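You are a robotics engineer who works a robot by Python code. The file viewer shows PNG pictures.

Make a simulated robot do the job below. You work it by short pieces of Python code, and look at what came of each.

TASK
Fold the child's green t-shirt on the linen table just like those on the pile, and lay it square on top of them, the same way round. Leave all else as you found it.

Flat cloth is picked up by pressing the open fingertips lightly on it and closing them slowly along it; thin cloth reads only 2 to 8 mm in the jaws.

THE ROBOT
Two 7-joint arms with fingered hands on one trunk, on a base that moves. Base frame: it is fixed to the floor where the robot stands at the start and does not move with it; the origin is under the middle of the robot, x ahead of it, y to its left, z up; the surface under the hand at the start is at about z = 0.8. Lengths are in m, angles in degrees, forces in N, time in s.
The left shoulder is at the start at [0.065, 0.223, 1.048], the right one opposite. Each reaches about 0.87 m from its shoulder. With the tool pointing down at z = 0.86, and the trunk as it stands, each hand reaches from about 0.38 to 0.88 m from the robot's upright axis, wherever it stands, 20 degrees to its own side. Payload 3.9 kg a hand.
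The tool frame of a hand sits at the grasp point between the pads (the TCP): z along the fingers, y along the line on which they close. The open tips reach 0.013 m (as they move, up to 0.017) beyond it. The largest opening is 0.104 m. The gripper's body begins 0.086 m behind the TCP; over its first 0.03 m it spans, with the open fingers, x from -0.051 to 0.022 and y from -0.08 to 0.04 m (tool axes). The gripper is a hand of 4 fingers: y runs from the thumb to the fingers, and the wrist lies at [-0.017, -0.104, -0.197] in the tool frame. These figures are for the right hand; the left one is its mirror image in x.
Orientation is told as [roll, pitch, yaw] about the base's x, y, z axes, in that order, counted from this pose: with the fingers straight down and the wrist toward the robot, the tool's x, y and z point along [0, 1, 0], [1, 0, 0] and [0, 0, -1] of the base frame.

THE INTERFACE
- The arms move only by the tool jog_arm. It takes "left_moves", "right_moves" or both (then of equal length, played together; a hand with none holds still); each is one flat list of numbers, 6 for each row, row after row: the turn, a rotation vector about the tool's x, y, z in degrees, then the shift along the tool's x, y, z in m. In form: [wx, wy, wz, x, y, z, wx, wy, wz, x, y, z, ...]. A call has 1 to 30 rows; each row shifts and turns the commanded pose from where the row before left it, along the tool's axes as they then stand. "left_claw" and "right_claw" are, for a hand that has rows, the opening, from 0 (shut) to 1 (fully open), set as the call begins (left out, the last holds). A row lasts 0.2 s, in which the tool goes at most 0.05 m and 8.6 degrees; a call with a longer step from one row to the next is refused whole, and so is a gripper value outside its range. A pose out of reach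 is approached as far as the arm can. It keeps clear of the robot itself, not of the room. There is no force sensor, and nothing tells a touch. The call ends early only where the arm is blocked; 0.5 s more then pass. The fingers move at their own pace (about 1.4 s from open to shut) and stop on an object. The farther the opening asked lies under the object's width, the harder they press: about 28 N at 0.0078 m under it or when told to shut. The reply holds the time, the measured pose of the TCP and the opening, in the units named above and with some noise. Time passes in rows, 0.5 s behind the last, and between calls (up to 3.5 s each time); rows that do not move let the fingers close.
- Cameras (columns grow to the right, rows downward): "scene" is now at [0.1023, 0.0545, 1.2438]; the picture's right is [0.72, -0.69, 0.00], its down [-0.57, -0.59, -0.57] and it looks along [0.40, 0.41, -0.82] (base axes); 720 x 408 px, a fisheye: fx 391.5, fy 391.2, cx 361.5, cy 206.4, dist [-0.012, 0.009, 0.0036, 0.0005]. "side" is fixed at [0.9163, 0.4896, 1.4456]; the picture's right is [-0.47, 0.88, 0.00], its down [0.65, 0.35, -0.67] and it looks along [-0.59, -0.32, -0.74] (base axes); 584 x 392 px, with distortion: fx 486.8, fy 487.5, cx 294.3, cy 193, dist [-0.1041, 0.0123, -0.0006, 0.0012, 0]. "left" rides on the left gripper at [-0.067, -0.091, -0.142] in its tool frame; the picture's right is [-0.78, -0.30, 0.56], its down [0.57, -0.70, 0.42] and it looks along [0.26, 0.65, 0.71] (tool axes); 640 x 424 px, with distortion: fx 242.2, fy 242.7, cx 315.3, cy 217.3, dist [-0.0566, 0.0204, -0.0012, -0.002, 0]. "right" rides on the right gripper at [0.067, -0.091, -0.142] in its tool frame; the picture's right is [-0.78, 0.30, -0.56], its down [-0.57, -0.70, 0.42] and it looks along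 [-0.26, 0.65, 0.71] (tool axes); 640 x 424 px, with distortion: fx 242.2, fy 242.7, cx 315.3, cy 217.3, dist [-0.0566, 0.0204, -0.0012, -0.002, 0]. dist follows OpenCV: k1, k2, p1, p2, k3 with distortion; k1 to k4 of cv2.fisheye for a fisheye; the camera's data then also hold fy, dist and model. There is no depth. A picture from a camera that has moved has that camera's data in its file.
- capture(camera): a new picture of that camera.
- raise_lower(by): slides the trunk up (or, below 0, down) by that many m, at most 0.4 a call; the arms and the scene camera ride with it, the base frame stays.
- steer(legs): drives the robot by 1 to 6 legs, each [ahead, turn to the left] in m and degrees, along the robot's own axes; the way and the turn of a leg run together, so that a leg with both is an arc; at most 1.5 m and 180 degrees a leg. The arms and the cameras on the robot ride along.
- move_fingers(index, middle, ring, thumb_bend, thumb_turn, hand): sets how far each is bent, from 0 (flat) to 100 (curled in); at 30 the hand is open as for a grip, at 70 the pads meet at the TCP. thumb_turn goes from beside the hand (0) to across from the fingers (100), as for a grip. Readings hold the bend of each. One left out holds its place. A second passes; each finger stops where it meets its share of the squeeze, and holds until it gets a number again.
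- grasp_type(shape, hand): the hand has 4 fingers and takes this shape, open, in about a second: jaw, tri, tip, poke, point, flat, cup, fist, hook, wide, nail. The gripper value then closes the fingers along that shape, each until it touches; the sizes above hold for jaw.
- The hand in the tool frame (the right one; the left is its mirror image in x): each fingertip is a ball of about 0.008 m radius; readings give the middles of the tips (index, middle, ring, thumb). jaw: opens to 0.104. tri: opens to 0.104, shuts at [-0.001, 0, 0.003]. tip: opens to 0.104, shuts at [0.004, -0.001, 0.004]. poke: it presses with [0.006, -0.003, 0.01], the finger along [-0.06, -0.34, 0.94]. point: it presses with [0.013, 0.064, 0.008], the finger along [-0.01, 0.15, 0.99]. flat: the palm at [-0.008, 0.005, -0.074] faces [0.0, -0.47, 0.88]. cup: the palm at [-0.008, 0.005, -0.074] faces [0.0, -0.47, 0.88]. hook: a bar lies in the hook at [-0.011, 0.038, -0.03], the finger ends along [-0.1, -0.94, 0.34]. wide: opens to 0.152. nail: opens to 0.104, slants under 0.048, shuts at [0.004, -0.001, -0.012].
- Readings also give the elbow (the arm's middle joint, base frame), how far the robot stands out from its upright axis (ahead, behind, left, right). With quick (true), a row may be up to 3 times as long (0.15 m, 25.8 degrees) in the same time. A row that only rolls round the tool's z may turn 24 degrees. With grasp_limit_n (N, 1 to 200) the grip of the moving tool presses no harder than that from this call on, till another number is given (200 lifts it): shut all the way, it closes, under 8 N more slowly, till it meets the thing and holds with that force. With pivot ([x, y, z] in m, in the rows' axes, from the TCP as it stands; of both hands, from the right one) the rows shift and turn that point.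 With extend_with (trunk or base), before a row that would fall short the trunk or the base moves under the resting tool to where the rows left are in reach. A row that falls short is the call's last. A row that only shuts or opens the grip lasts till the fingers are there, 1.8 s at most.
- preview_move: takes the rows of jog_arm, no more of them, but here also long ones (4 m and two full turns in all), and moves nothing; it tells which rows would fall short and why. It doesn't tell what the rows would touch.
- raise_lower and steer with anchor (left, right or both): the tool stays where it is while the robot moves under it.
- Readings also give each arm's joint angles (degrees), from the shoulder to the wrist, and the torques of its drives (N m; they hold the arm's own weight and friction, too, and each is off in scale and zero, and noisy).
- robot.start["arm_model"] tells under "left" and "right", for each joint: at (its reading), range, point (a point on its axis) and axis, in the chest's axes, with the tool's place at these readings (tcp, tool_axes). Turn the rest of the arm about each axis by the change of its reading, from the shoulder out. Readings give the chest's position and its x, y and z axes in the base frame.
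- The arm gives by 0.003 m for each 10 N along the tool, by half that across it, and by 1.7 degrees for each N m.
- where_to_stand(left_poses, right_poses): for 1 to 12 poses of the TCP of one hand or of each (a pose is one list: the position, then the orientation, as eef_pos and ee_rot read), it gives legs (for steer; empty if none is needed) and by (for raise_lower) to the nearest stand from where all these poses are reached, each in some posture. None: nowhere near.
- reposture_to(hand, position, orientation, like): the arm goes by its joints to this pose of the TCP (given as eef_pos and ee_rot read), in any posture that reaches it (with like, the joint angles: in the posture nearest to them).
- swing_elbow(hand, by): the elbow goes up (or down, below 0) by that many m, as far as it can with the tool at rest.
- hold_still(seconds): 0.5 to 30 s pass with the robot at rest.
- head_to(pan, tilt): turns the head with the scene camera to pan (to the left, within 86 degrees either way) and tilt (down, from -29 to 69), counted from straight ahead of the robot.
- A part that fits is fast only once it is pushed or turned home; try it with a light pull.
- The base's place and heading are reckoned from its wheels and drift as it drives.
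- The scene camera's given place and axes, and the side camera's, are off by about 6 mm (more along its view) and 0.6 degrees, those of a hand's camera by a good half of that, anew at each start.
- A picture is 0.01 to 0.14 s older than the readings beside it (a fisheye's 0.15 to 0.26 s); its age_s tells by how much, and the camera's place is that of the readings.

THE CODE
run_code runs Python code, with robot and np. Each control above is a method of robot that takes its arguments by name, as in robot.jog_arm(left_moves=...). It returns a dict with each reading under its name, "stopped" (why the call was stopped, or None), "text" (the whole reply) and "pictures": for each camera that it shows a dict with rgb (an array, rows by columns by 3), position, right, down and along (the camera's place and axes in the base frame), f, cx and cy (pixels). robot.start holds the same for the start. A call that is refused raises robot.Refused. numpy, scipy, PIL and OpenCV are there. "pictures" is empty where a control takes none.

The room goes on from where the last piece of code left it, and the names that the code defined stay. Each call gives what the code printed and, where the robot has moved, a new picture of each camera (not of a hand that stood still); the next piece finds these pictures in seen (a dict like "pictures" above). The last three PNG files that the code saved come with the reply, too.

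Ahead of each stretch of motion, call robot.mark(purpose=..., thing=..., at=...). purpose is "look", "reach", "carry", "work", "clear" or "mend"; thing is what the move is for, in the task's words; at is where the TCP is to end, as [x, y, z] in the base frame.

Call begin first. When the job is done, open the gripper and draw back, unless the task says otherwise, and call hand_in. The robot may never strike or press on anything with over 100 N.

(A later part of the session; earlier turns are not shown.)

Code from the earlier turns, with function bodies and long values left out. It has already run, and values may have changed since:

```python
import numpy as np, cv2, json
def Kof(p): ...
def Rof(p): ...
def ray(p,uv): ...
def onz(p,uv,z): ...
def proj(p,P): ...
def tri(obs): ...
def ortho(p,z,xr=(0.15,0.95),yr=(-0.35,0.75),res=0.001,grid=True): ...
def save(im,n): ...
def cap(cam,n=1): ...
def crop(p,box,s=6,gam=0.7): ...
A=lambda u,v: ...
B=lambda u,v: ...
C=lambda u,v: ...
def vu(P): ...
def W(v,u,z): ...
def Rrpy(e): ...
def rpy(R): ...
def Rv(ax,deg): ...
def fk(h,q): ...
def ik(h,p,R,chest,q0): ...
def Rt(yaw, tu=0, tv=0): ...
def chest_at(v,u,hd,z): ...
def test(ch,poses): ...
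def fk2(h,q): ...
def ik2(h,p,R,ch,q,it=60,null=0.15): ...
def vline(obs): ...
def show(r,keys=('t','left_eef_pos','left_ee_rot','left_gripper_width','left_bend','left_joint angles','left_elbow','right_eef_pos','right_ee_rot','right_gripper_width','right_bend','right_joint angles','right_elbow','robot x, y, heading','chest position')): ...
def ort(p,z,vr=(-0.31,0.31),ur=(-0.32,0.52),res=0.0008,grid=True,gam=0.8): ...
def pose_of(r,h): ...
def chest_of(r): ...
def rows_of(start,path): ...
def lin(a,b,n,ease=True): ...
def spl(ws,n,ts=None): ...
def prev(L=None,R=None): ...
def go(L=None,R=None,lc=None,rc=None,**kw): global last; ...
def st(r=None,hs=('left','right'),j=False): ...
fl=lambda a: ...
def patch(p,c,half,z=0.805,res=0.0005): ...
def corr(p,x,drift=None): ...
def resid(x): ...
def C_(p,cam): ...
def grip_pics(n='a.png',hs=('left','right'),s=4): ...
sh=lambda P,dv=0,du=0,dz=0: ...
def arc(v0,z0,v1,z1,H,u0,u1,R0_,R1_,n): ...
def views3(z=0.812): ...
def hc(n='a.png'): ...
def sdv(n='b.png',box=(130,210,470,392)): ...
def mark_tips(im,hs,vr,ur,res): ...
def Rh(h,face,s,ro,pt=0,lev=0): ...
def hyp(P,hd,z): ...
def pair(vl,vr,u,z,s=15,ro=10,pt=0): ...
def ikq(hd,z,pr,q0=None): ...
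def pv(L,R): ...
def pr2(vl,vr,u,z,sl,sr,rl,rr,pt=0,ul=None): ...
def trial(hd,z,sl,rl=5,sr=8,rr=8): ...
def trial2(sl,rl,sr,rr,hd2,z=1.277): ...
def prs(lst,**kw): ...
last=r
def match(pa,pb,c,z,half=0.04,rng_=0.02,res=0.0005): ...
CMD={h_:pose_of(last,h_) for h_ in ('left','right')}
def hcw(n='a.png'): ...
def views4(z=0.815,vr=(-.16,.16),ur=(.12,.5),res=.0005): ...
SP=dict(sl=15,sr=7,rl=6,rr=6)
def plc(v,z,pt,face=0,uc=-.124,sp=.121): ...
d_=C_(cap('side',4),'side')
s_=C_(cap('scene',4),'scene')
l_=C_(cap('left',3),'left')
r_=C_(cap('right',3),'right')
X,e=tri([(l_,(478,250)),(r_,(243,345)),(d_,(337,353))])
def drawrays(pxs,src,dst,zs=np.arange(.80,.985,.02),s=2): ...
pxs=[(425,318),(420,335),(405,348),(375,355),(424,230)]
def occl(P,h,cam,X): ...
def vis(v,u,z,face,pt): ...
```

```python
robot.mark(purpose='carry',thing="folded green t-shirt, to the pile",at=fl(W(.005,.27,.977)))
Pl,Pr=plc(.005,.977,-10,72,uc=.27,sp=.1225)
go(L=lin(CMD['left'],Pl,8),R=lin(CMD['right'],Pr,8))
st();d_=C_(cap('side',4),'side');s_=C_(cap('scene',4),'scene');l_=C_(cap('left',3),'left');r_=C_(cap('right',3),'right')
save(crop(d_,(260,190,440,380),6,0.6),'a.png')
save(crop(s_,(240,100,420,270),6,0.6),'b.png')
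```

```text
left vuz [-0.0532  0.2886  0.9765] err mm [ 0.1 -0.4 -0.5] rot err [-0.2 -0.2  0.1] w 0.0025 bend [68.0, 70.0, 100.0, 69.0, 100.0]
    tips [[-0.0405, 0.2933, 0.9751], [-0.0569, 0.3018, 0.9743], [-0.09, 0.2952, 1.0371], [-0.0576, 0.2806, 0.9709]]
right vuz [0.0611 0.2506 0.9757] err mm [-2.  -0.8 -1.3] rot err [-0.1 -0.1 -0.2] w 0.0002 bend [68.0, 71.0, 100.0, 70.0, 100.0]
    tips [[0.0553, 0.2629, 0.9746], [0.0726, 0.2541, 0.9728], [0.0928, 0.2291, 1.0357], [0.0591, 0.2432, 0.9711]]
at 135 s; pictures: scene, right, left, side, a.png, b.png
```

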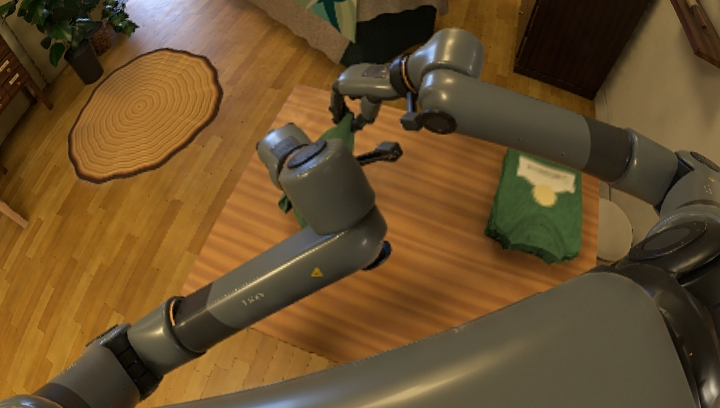

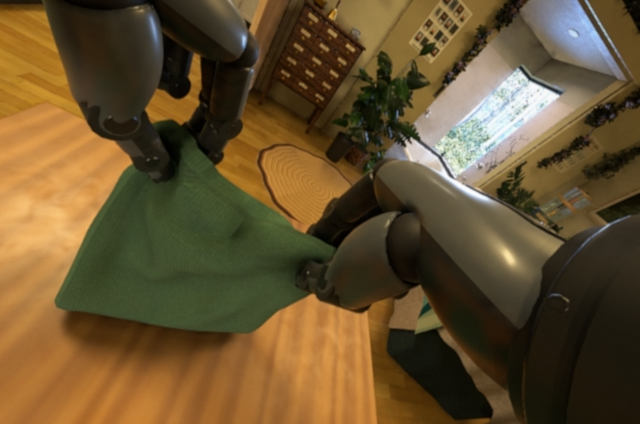

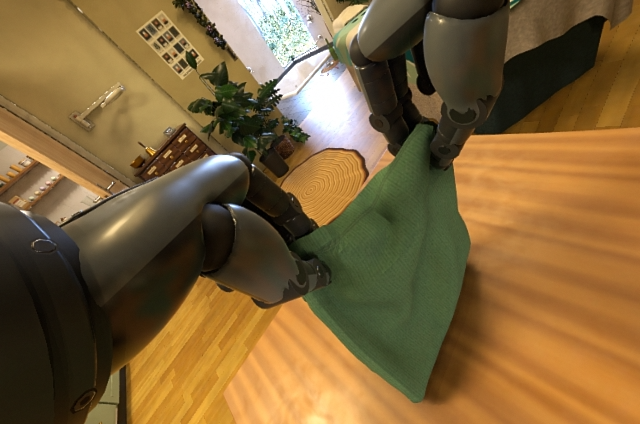

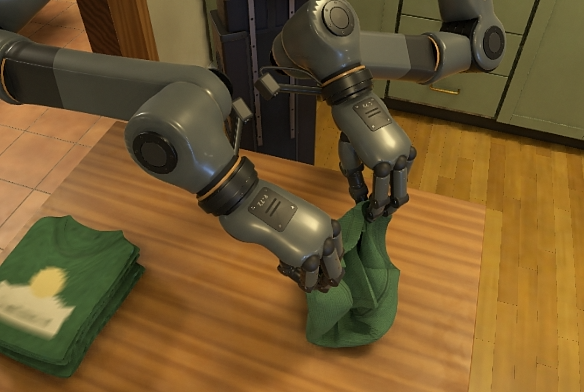

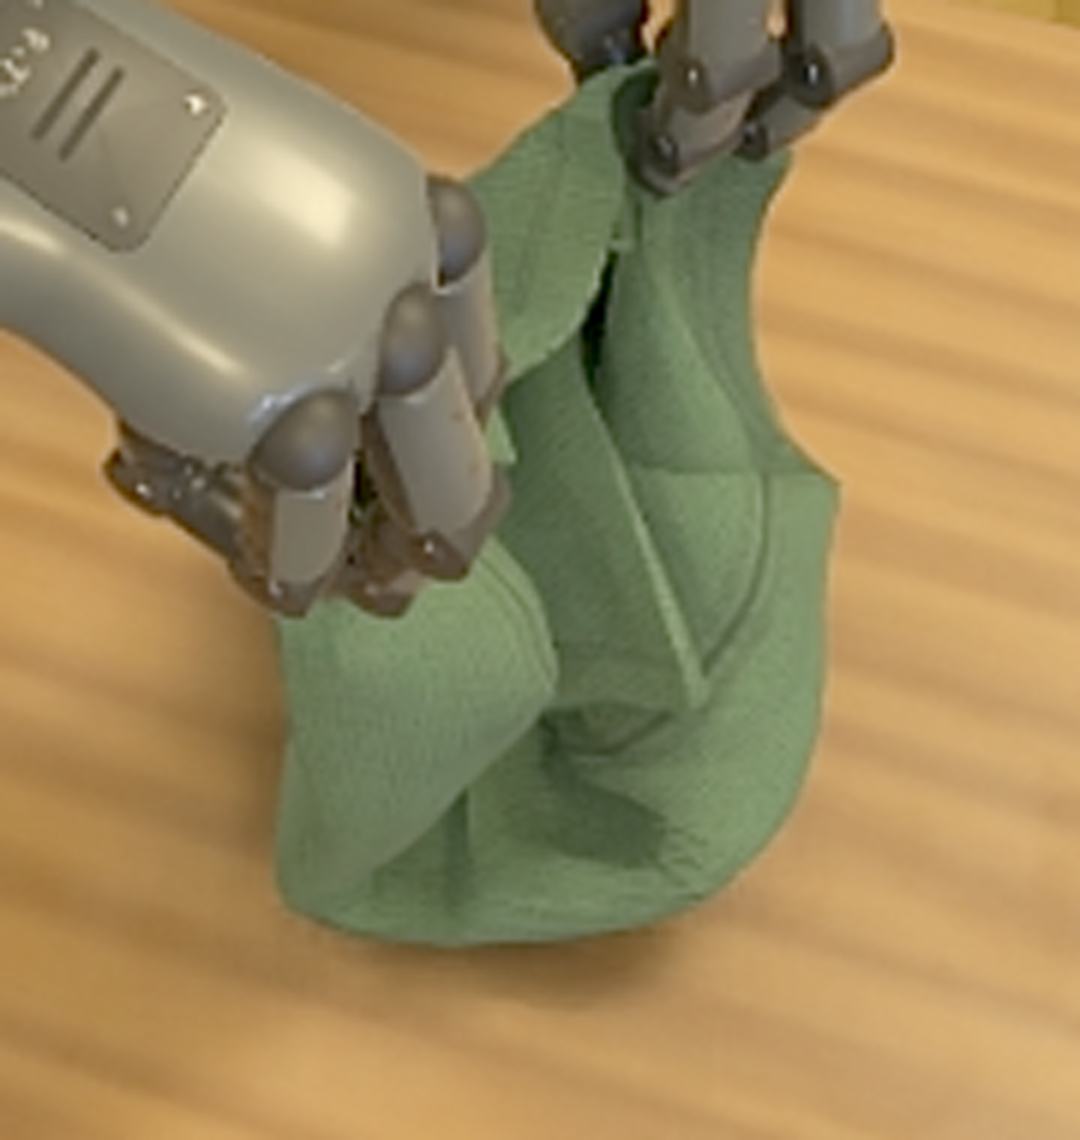

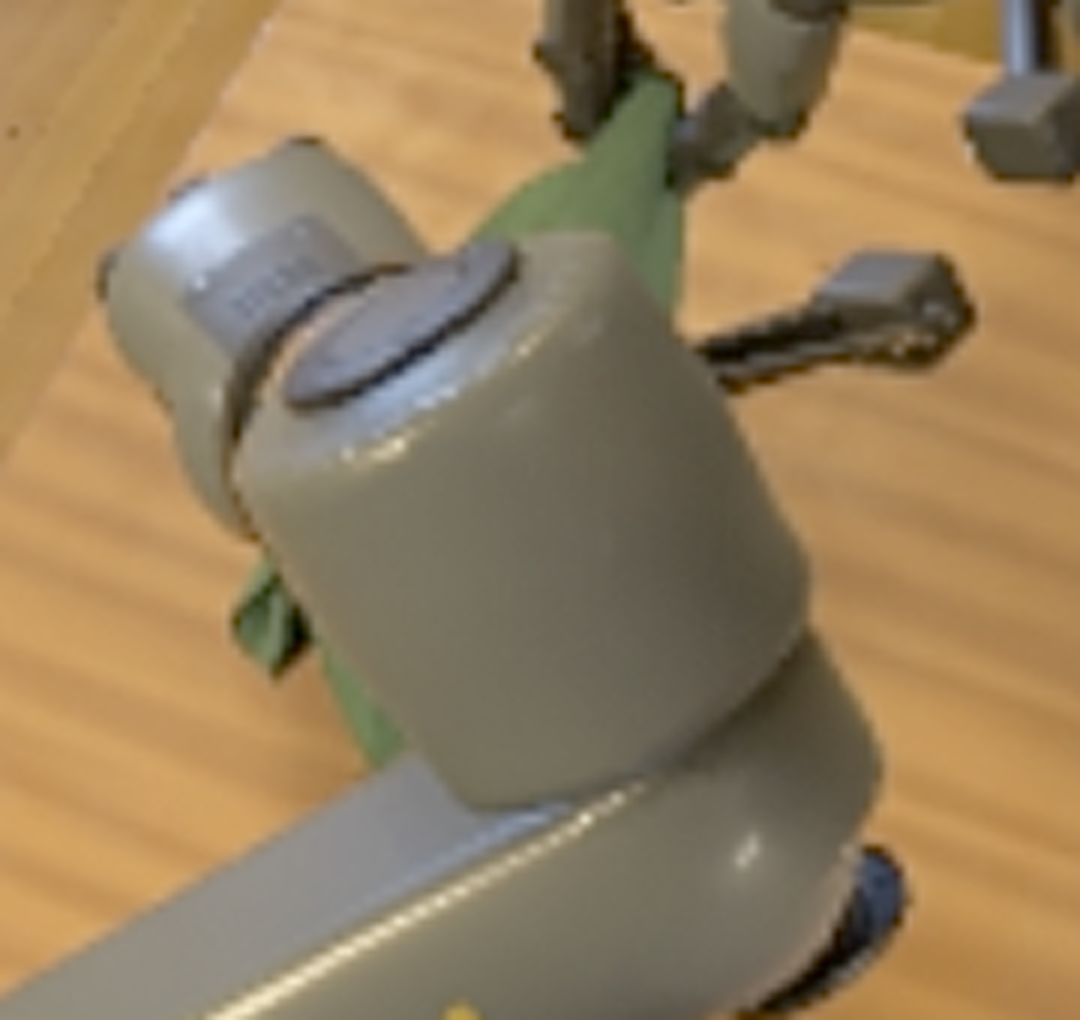

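```python
X,e=tri([(l_,(418,402)),(r_,(56,305))]);print('near fold',vu(X),X[2],e)
X,e=tri([(l_,(470,246)),(r_,(250,331)),(d_,(308,338))]);print('far fold',vu(X),X[2],e)
for px in [(399,270),(391,217),(385,335),(352,306),(377,307)]:
    print(px,[np.r_[vu(onz(d_,px,z)[0]),z].round(3).tolist() for z in (.80,.83,.86,.9,.93,.96)])
for px in [(279,204),(286,212)]:
    print('scene',px,[np.r_[vu(onz(s_,px,z)[0]),z].round(3).tolist() for z in (.80,.83,.86,.9,.93,.96)])
pxs=[(399,270),(391,217),(385,335),(352,306),(377,307)]
save(drawrays(pxs,d_,s_,s=3)[200:900,600:1400],'c.png');save(drawrays(pxs,d_,l_),'a.png');save(drawrays(pxs,d_,r_),'b.png')
```

```text
near fold [-0.09842559  0.22642302] 0.8273956653358338 [array([0.3, 0.3]), array([ 0.4, -0.4])]
far fold [0.06902303 0.24951799] 0.8253190366380762 [array([-2.7, -1.4]), array([-2. , -0.8]), array([-2.8,  0.8])]
(399, 270) [[-0.1, 0.351, 0.8], [-0.079, 0.35, 0.83], [-0.057, 0.349, 0.86], [-0.029, 0.348, 0.9], [-0.008, 0.347, 0.93], [0.013, 0.346, 0.96]]
(391, 217) [[-0.203, 0.318, 0.8], [-0.177, 0.318, 0.83], [-0.151, 0.319, 0.86], [-0.116, 0.32, 0.9], [-0.091, 0.321, 0.93], [-0.065, 0.321, 0.96]]
(385, 335) [[0.016, 0.353, 0.8], [0.032, 0.352, 0.83], [0.048, 0.351, 0.86], [0.069, 0.35, 0.9], [0.084, 0.349, 0.93], [0.1, 0.348, 0.96]]
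(352, 306) [[-0.015, 0.296, 0.8], [0.003, 0.298, 0.83], [0.02, 0.3, 0.86], [0.043, 0.302, 0.9], [0.06, 0.304, 0.93], [0.077, 0.305, 0.96]]
(377, 307) [[-0.025, 0.332, 0.8], [-0.007, 0.332, 0.83], [0.011, 0.332, 0.86], [0.034, 0.332, 0.9], [0.052, 0.332, 0.93], [0.069, 0.332, 0.96]]
scene (279, 204) [[-0.039, 0.367, 0.8], [-0.052, 0.355, 0.83], [-0.065, 0.342, 0.86], [-0.082, 0.326, 0.9], [-0.095, 0.314, 0.93], [-0.107, 0.301, 0.96]]
scene (286, 212) [[-0.05, 0.346, 0.8], [-0.063, 0.335, 0.83], [-0.075, 0.323, 0.86], [-0.091, 0.308, 0.9], [-0.104, 0.297, 0.93], [-0.116, 0.286, 0.96]]
at 135 s; pictures: c.png, a.png, b.png
```

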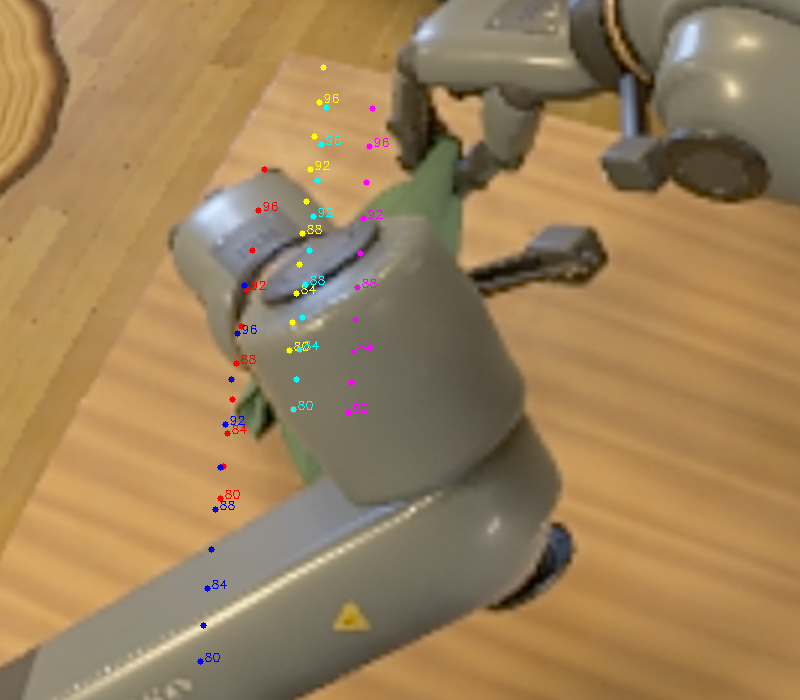

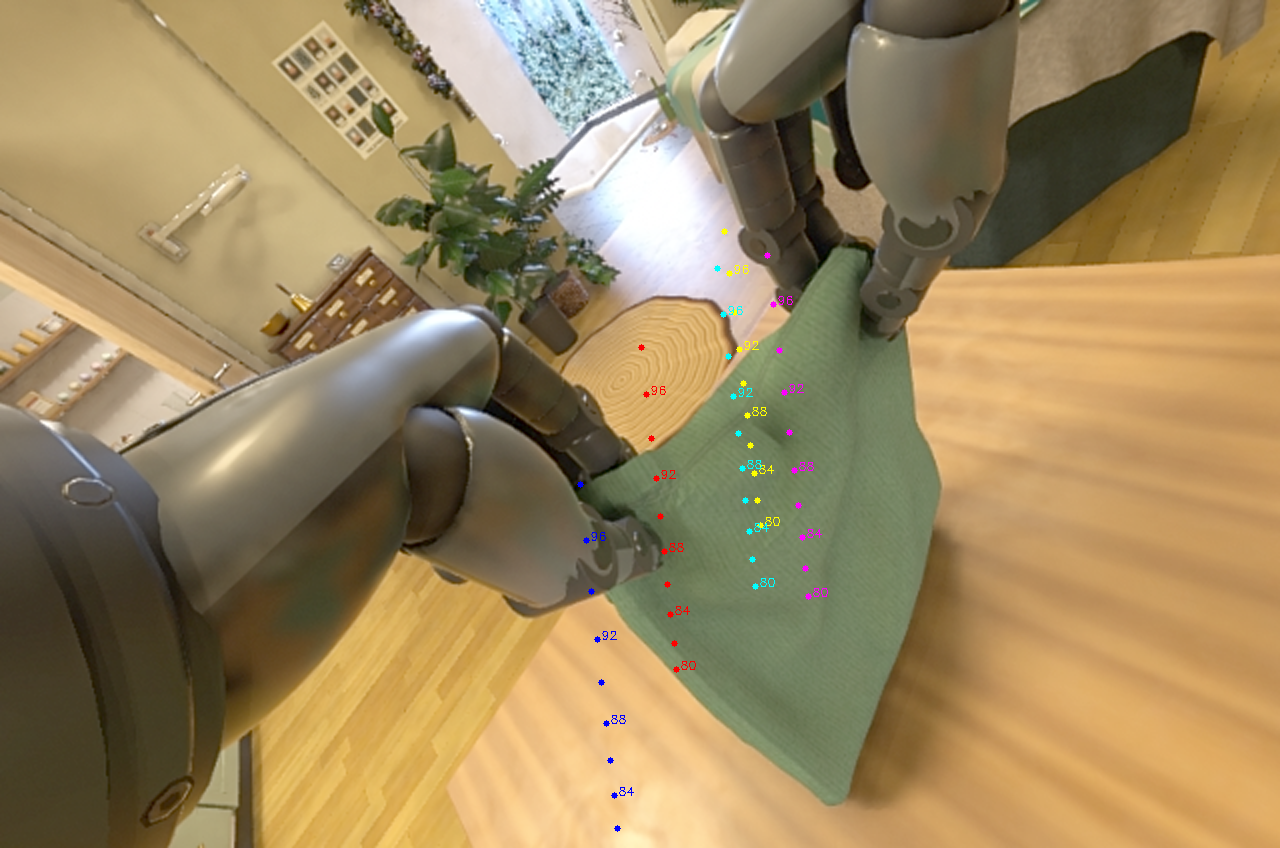

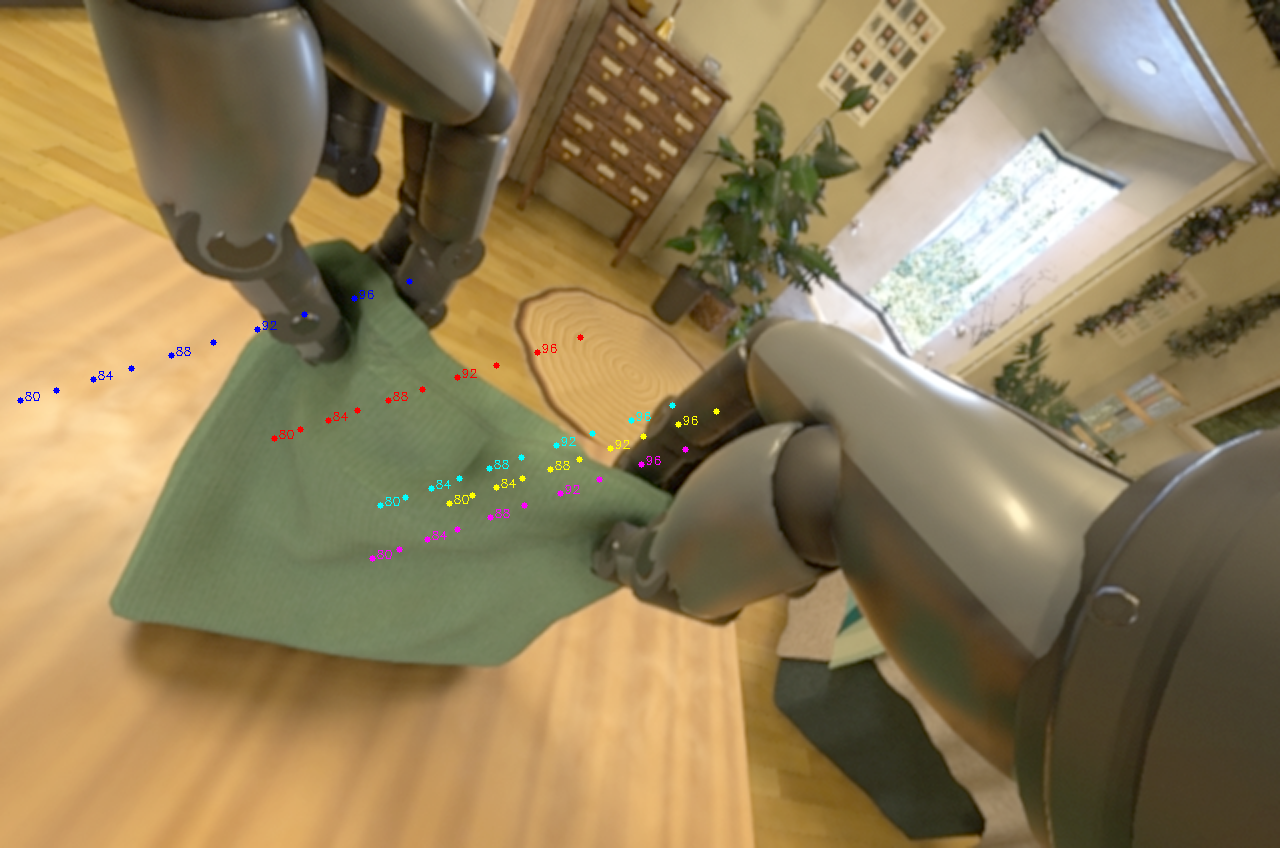

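```python
def pl(lst,sp=.1225):
    P=[plc(v,z,pt,face,uc=u,sp=sp) for v,u,z,face,pt in lst];return [CMD['left']]+[p[0] for p in P],[CMD['right']]+[p[1] for p in P]
wl,wr=pl([(-.03,.305,.958,78,-10),(-.075,.348,.925,84,-8)])
L=spl(wl,10);R=spl(wr,10)
wl2,wr2=pl([(-.03,.305,.958,78,-10),(-.075,.348,.925,84,-8),(-.10,.385,.88,90,0),(-.11,.40,.83,90,10)])
pv(spl(wl2,20),spl(wr2,20))
```

```text
['every row is in reach']
at 135 s; pictures: scene, side
```

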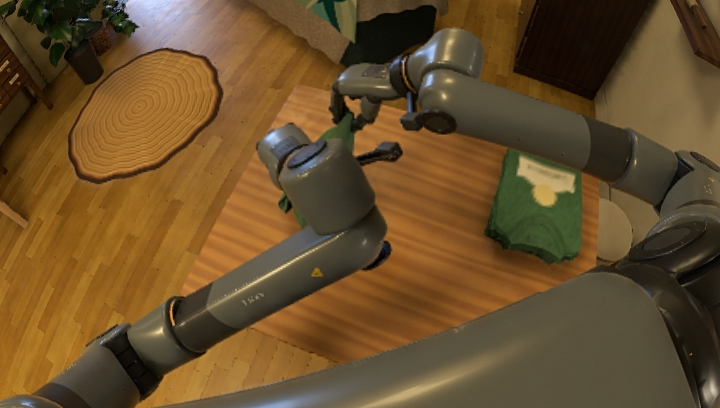

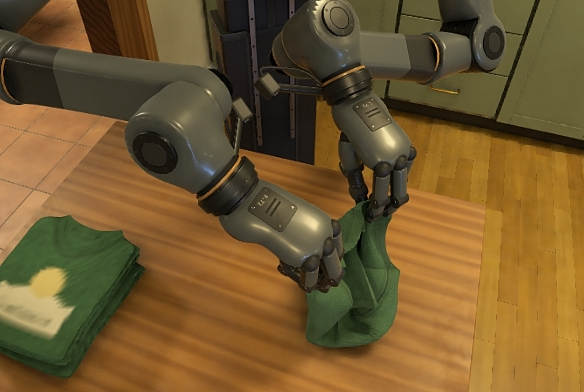

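```python
robot.mark(purpose='mend',thing="green t-shirt: lay it back, as the right hand missed the far shoulder",at=fl(W(-.07,.33,.92)))
wl,wr=pl([(-.018,.292,.947,76,-10),(-.07,.33,.92,82,-10)])
go(L=spl(wl,9),R=spl(wr,9))
def look2(bs=(280,150,470,370),bc=(200,110,400,300)):
    global d_,s_
    d_=C_(cap('side',4),'side');s_=C_(cap('scene',4),'scene')
    save(crop(d_,bs,5,0.6),'a.png');save(crop(s_,bc,5,0.6),'b.png')
st();look2()
```

```text
left vuz [-0.1279  0.3392  0.9204] err mm [2.6 1.2 0.4] rot err [-0.  -0.2  0.5] w 0.0025 bend [68.0, 70.0, 100.0, 69.0, 100.0]
    tips [[-0.1162, 0.346, 0.9189], [-0.1338, 0.3517, 0.9181], [-0.1651, 0.3398, 0.9812], [-0.1305, 0.3302, 0.9156]]
right vuz [-0.0101  0.3216  0.9197] err mm [-0.8 -0.  -0.3] rot err [ 0.  -0.2  0.1] w 0.0002 bend [68.0, 71.0, 100.0, 70.0, 100.0]
    tips [[-0.018, 0.3328, 0.9186], [0.0006, 0.327, 0.9168], [0.0247, 0.3058, 0.9797], [-0.0109, 0.3139, 0.9152]]
at 138 s; pictures: scene, right, left, side, a.png, b.png
```

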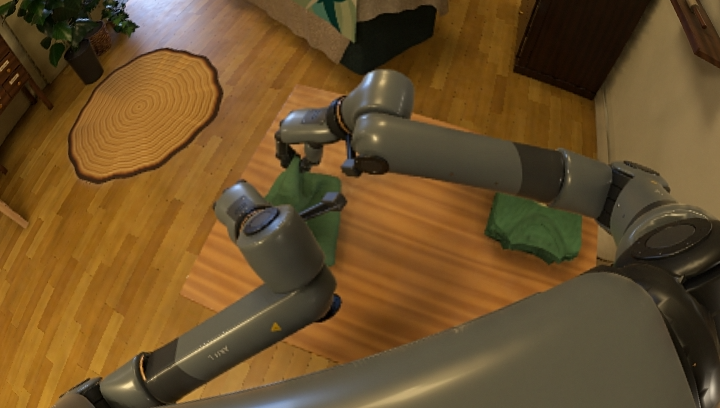

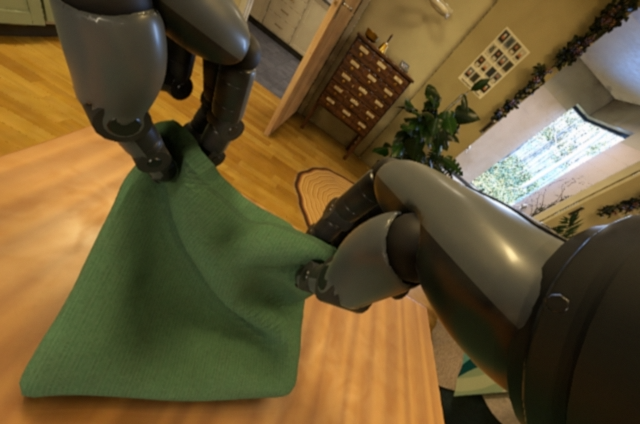

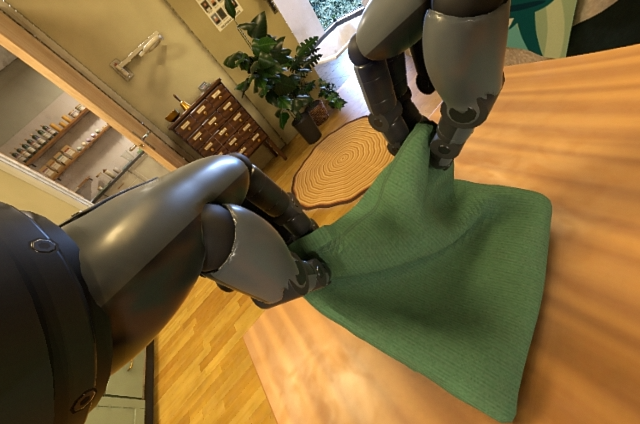

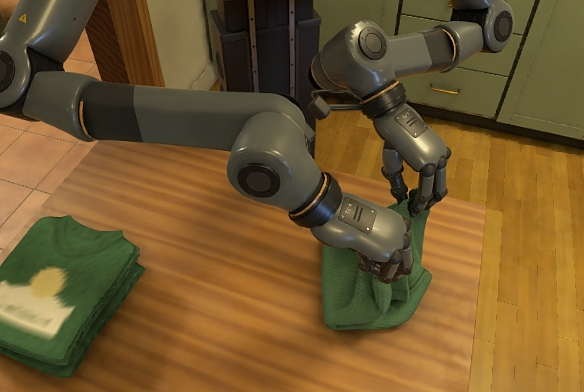

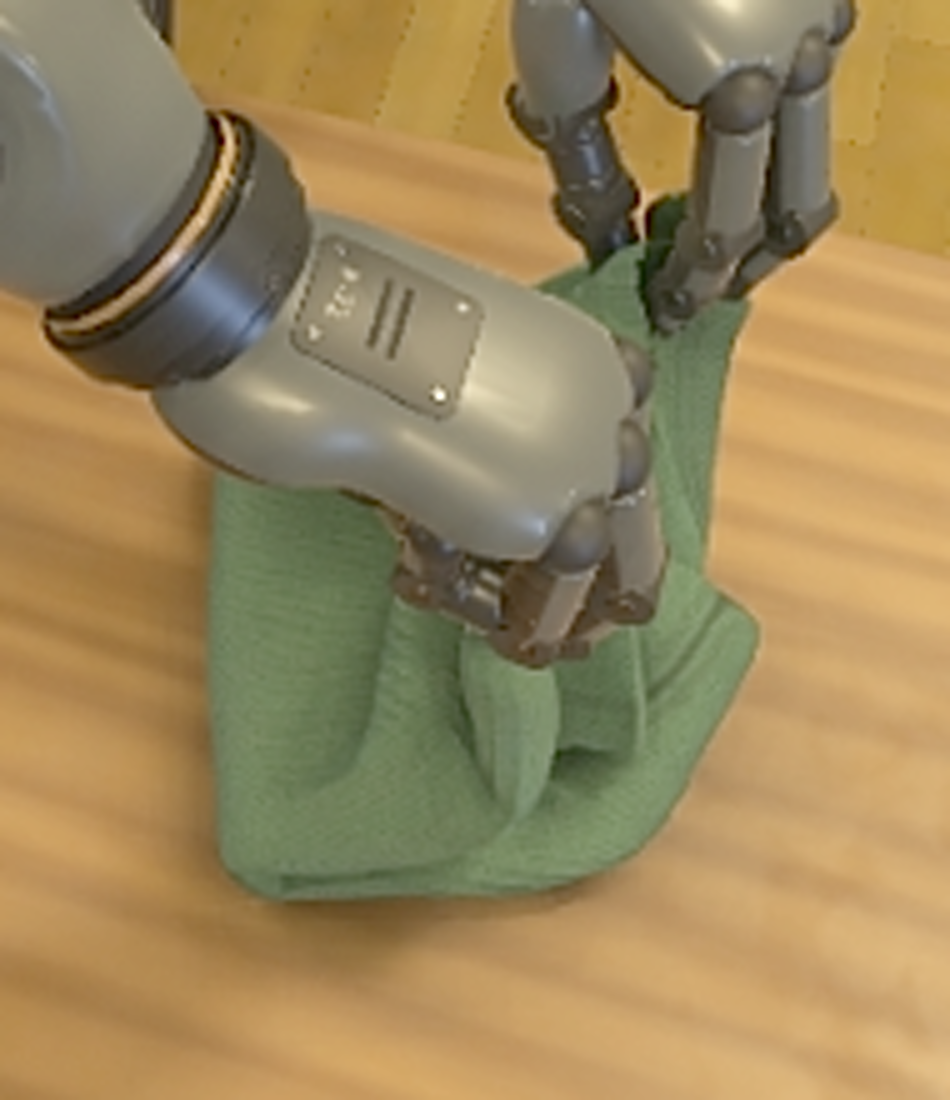

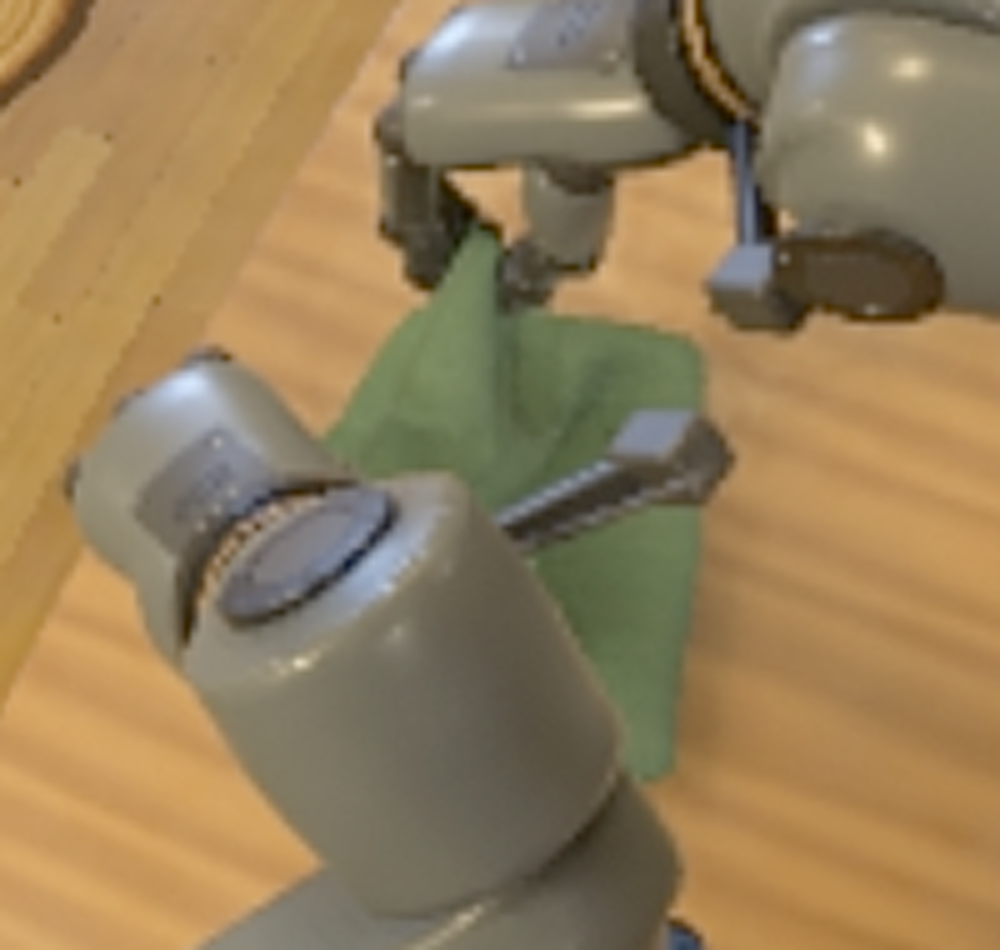

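```python
robot.mark(purpose='mend',thing="green t-shirt: lay it back, as the right hand missed the far shoulder",at=fl(W(-.115,.375,.868)))
wl,wr=pl([(-.095,.352,.895,86,-8),(-.115,.375,.868,90,-5)])
go(L=spl(wl,7),R=spl(wr,7))
st();look2()
```

```text
left vuz [-0.1766  0.3743  0.8691] err mm [-0.3 -0.8  1.1] rot err [-0.  -0.3  0.3] w 0.0025 bend [68.0, 70.0, 100.0, 69.0, 100.0]
    tips [[-0.166, 0.3825, 0.8669], [-0.1842, 0.3855, 0.8658], [-0.2137, 0.3749, 0.9299], [-0.1779, 0.3646, 0.8652]]
right vuz [-0.0533  0.378   0.8675] err mm [-0.   3.  -0.5] rot err [-0.1 -0.3  0. ] w 0.0002 bend [68.0, 71.0, 100.0, 70.0, 100.0]
    tips [[-0.0626, 0.3878, 0.8656], [-0.0434, 0.3846, 0.864], [-0.0167, 0.3724, 0.9282], [-0.0543, 0.3696, 0.8639]]
at 140 s; pictures: scene, right, left, side, a.png, b.png
```

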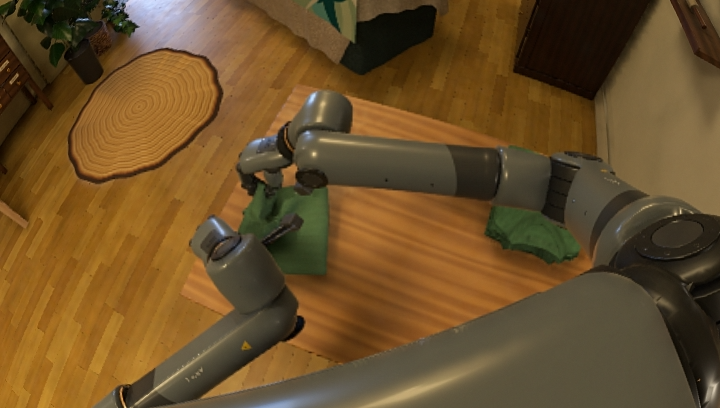

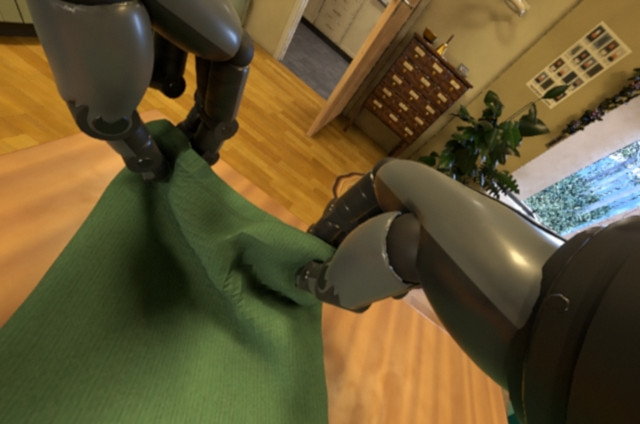

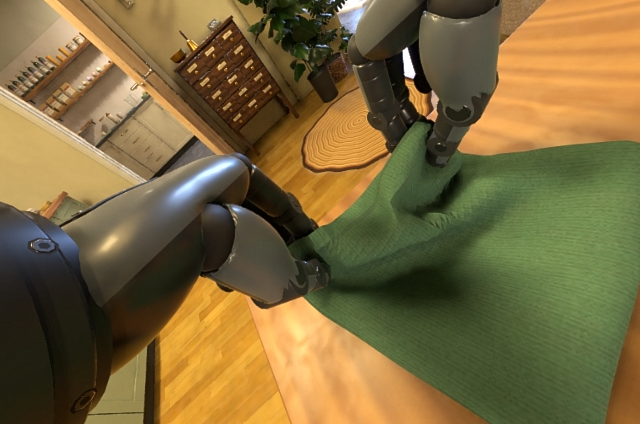

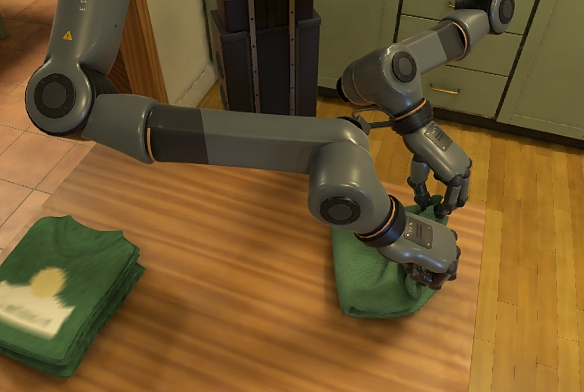

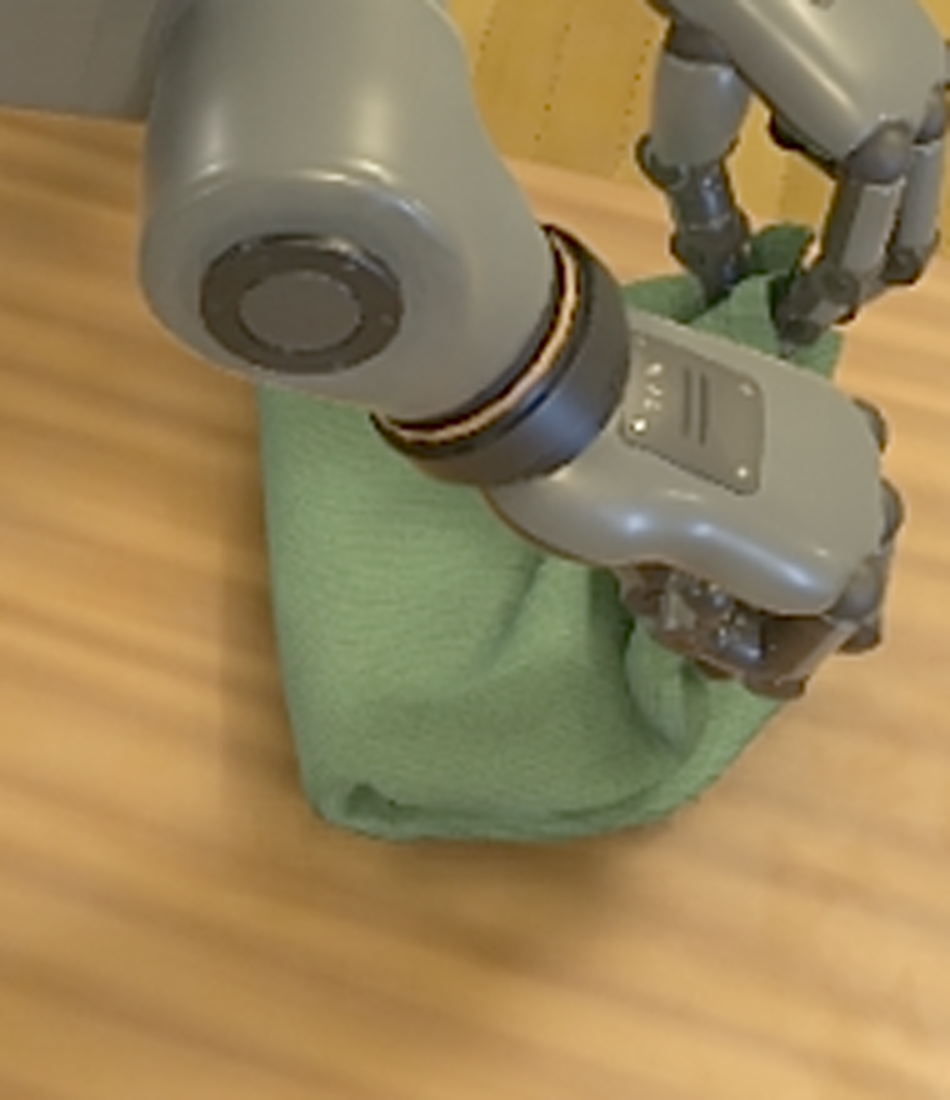

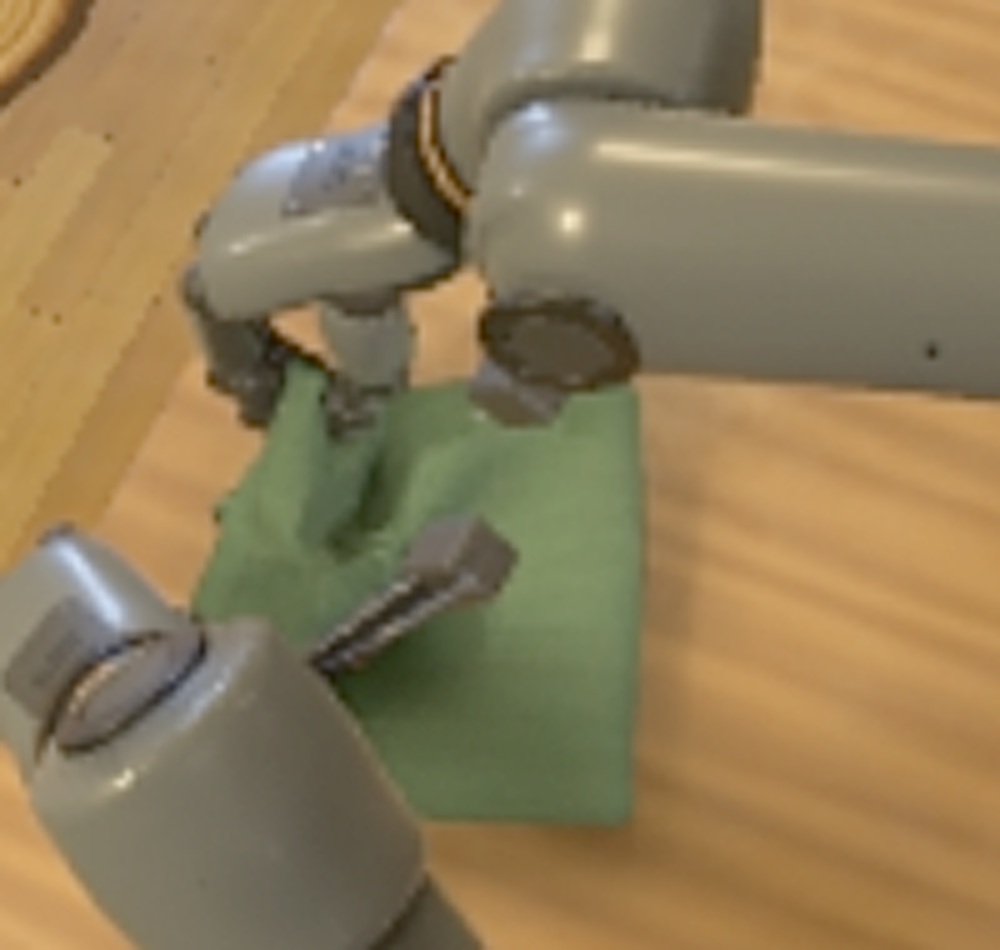

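```python
s_,d_=views4(z=.815,vr=(-.28,.06),ur=(.16,.52))
```

```text
at 140 s; pictures: c.png
```

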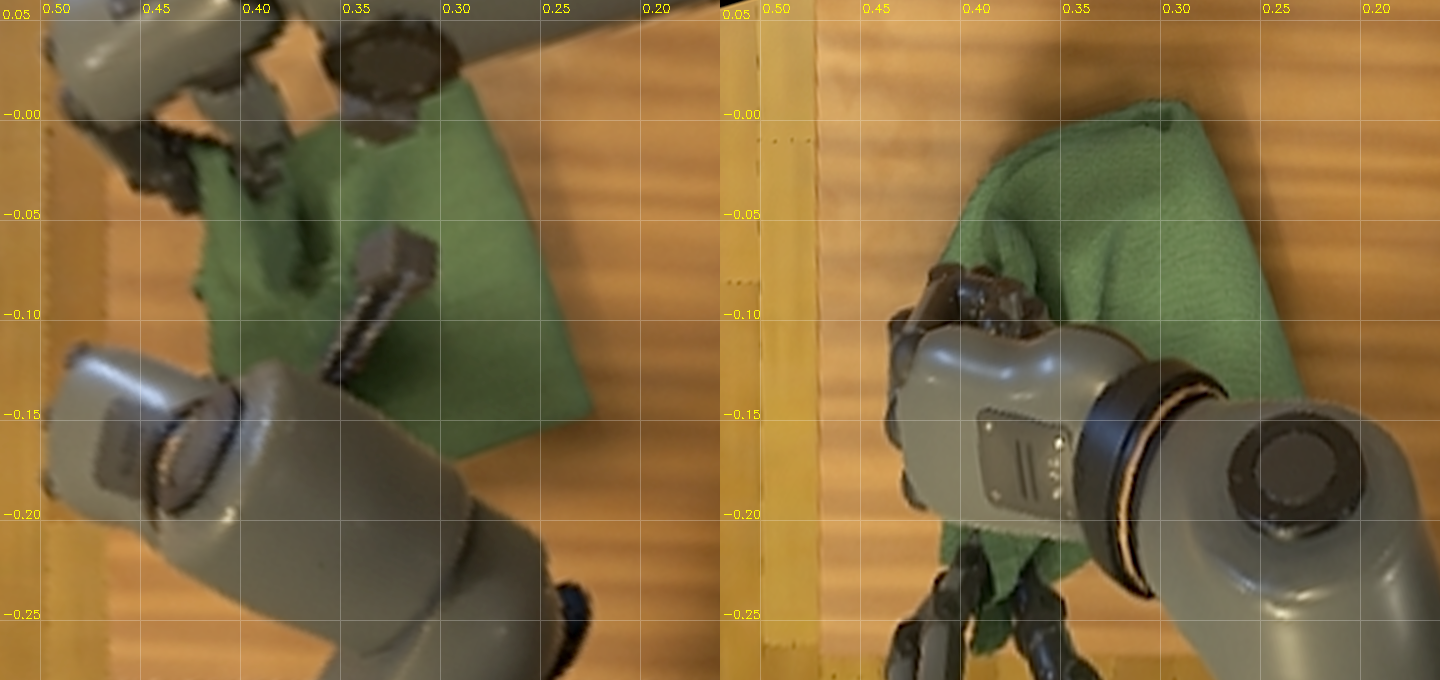

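```python
def PL(v,u,z,face,pt): return (W(v,u,z),Rh('left',face,SP['sl'],SP['rl'],pt))
def PR(v,u,z,face,pt): return (W(v,u,z),Rh('right',face,SP['sr'],SP['rr'],pt))
wl=[CMD['left'],PL(-.182,.390,.845,96,3),PL(-.184,.397,.822,102,10)]
wr=[CMD['right'],PR(-.059,.403,.848,96,3),PR(-.063,.418,.828,102,10)]
L=spl(wl,7);R=spl(wr,7)
pv(L,R)
up=PR(-.055,.41,.90,105,5)
pv(L+[L[-1]]*4,R+lin(R[-1],up,4))
g1=PR(-.06,.42,.818,110,18)
pv(L+[L[-1]]*8,R+lin(R[-1],up,4)+lin(up,g1,4))
st(j=True)
```

```text
['every row is in reach']
    ['every row is in reach']
    ['every row is in reach']
left vuz [-0.1766  0.3743  0.8691] err mm [-0.3 -0.8  1.1] rot err [-0.  -0.3  0.3] w 0.0025 bend [68.0, 70.0, 100.0, 69.0, 100.0]
    tips [[-0.166, 0.3825, 0.8669], [-0.1842, 0.3855, 0.8658], [-0.2137, 0.3749, 0.9299], [-0.1779, 0.3646, 0.8652]]
    q [5.0, 34.5, -62.5, 122.0, -22.4, -98.4, 103.2] tq [7.66, -0.05, 3.01, 8.08, -1.73, -0.02, -0.09] elbow [0.0009, 0.4048, 1.0279] chest z 1.2771
right vuz [-0.0533  0.378   0.8675] err mm [-0.   3.  -0.5] rot err [-0.1 -0.3  0. ] w 0.0002 bend [68.0, 71.0, 100.0, 70.0, 100.0]
    tips [[-0.0626, 0.3878, 0.8656], [-0.0434, 0.3846, 0.864], [-0.0167, 0.3724, 0.9282], [-0.0543, 0.3696, 0.8639]]
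    q [33.3, 35.3, -59.7, 104.0, 46.8, -46.2, 6.4] tq [13.89, 1.51, 7.28, 7.52, -0.83, 1.18, -0.09] elbow [0.6174, 0.0143, 1.081] chest z 1.2771
at 140 s; pictures: scene, side
```

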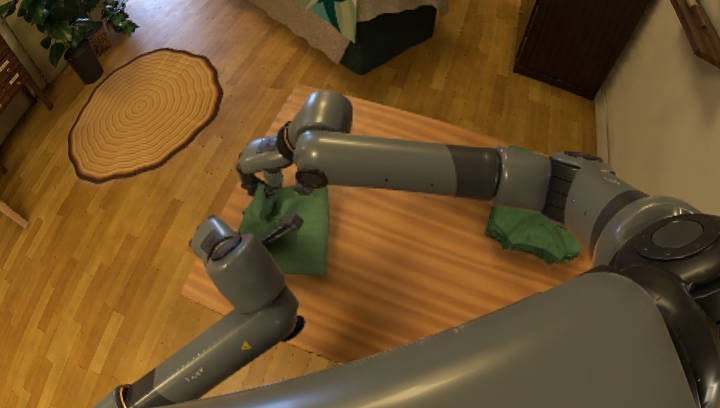

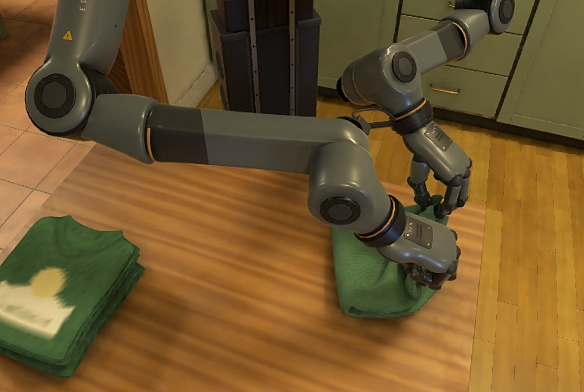

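```python
robot.mark(purpose='mend',thing="green t-shirt: lay it back and free the right hand for a new grip",at=fl(W(-.063,.418,.828)))
go(L=L,R=R)
st()
up=PR(-.055,.412,.90,104,0)
go(R=[CMD['right']]*2+lin(CMD['right'],up,5),rc=.6)
st();look2(bs=(320,170,490,340),bc=(200,130,380,300));hcw('c.png')
```

```text
left vuz [-0.1858  0.3973  0.8221] err mm [-1.8 -0.   0.1] rot err [ 0.2 -0.1  0.2] w 0.0025 bend [68.0, 70.0, 100.0, 69.0, 100.0]
    tips [[-0.177, 0.4067, 0.8178], [-0.1954, 0.4054, 0.8161], [-0.2252, 0.4057, 0.8809], [-0.1849, 0.3868, 0.8208]]
right vuz [-0.0645  0.418   0.8271] err mm [-1.5 -0.2 -0.9] rot err [-0.3 -0.1  0.2] w 0.0002 bend [67.0, 71.0, 100.0, 70.0, 100.0]
    tips [[-0.0747, 0.4231, 0.8221], [-0.056, 0.4254, 0.822], [-0.0306, 0.4355, 0.8871], [-0.062, 0.4095, 0.825]]
left vuz [-0.1857  0.3975  0.822 ] err mm [-1.7  0.2  0. ] rot err [0.1 0.2 0.3] w 0.0025 bend [68.0, 70.0, 100.0, 69.0, 100.0]
    tips [[-0.1768, 0.4069, 0.8177], [-0.1952, 0.4057, 0.816], [-0.2248, 0.4059, 0.8809], [-0.1848, 0.387, 0.8207]]
right vuz [-0.0552  0.4111  0.898 ] err mm [-0.  -0.9 -2. ] rot err [0.1 0.  0.1] w 0.0614 bend [46.0, 46.0, 95.0, 46.0, 99.0]
    tips [[-0.0793, 0.4437, 0.8959], [-0.0592, 0.4513, 0.8934], [-0.0195, 0.417, 0.9489], [-0.0404, 0.373, 0.8943]]
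at 144 s; pictures: scene, right, left, side, a.png, b.png, c.png
```

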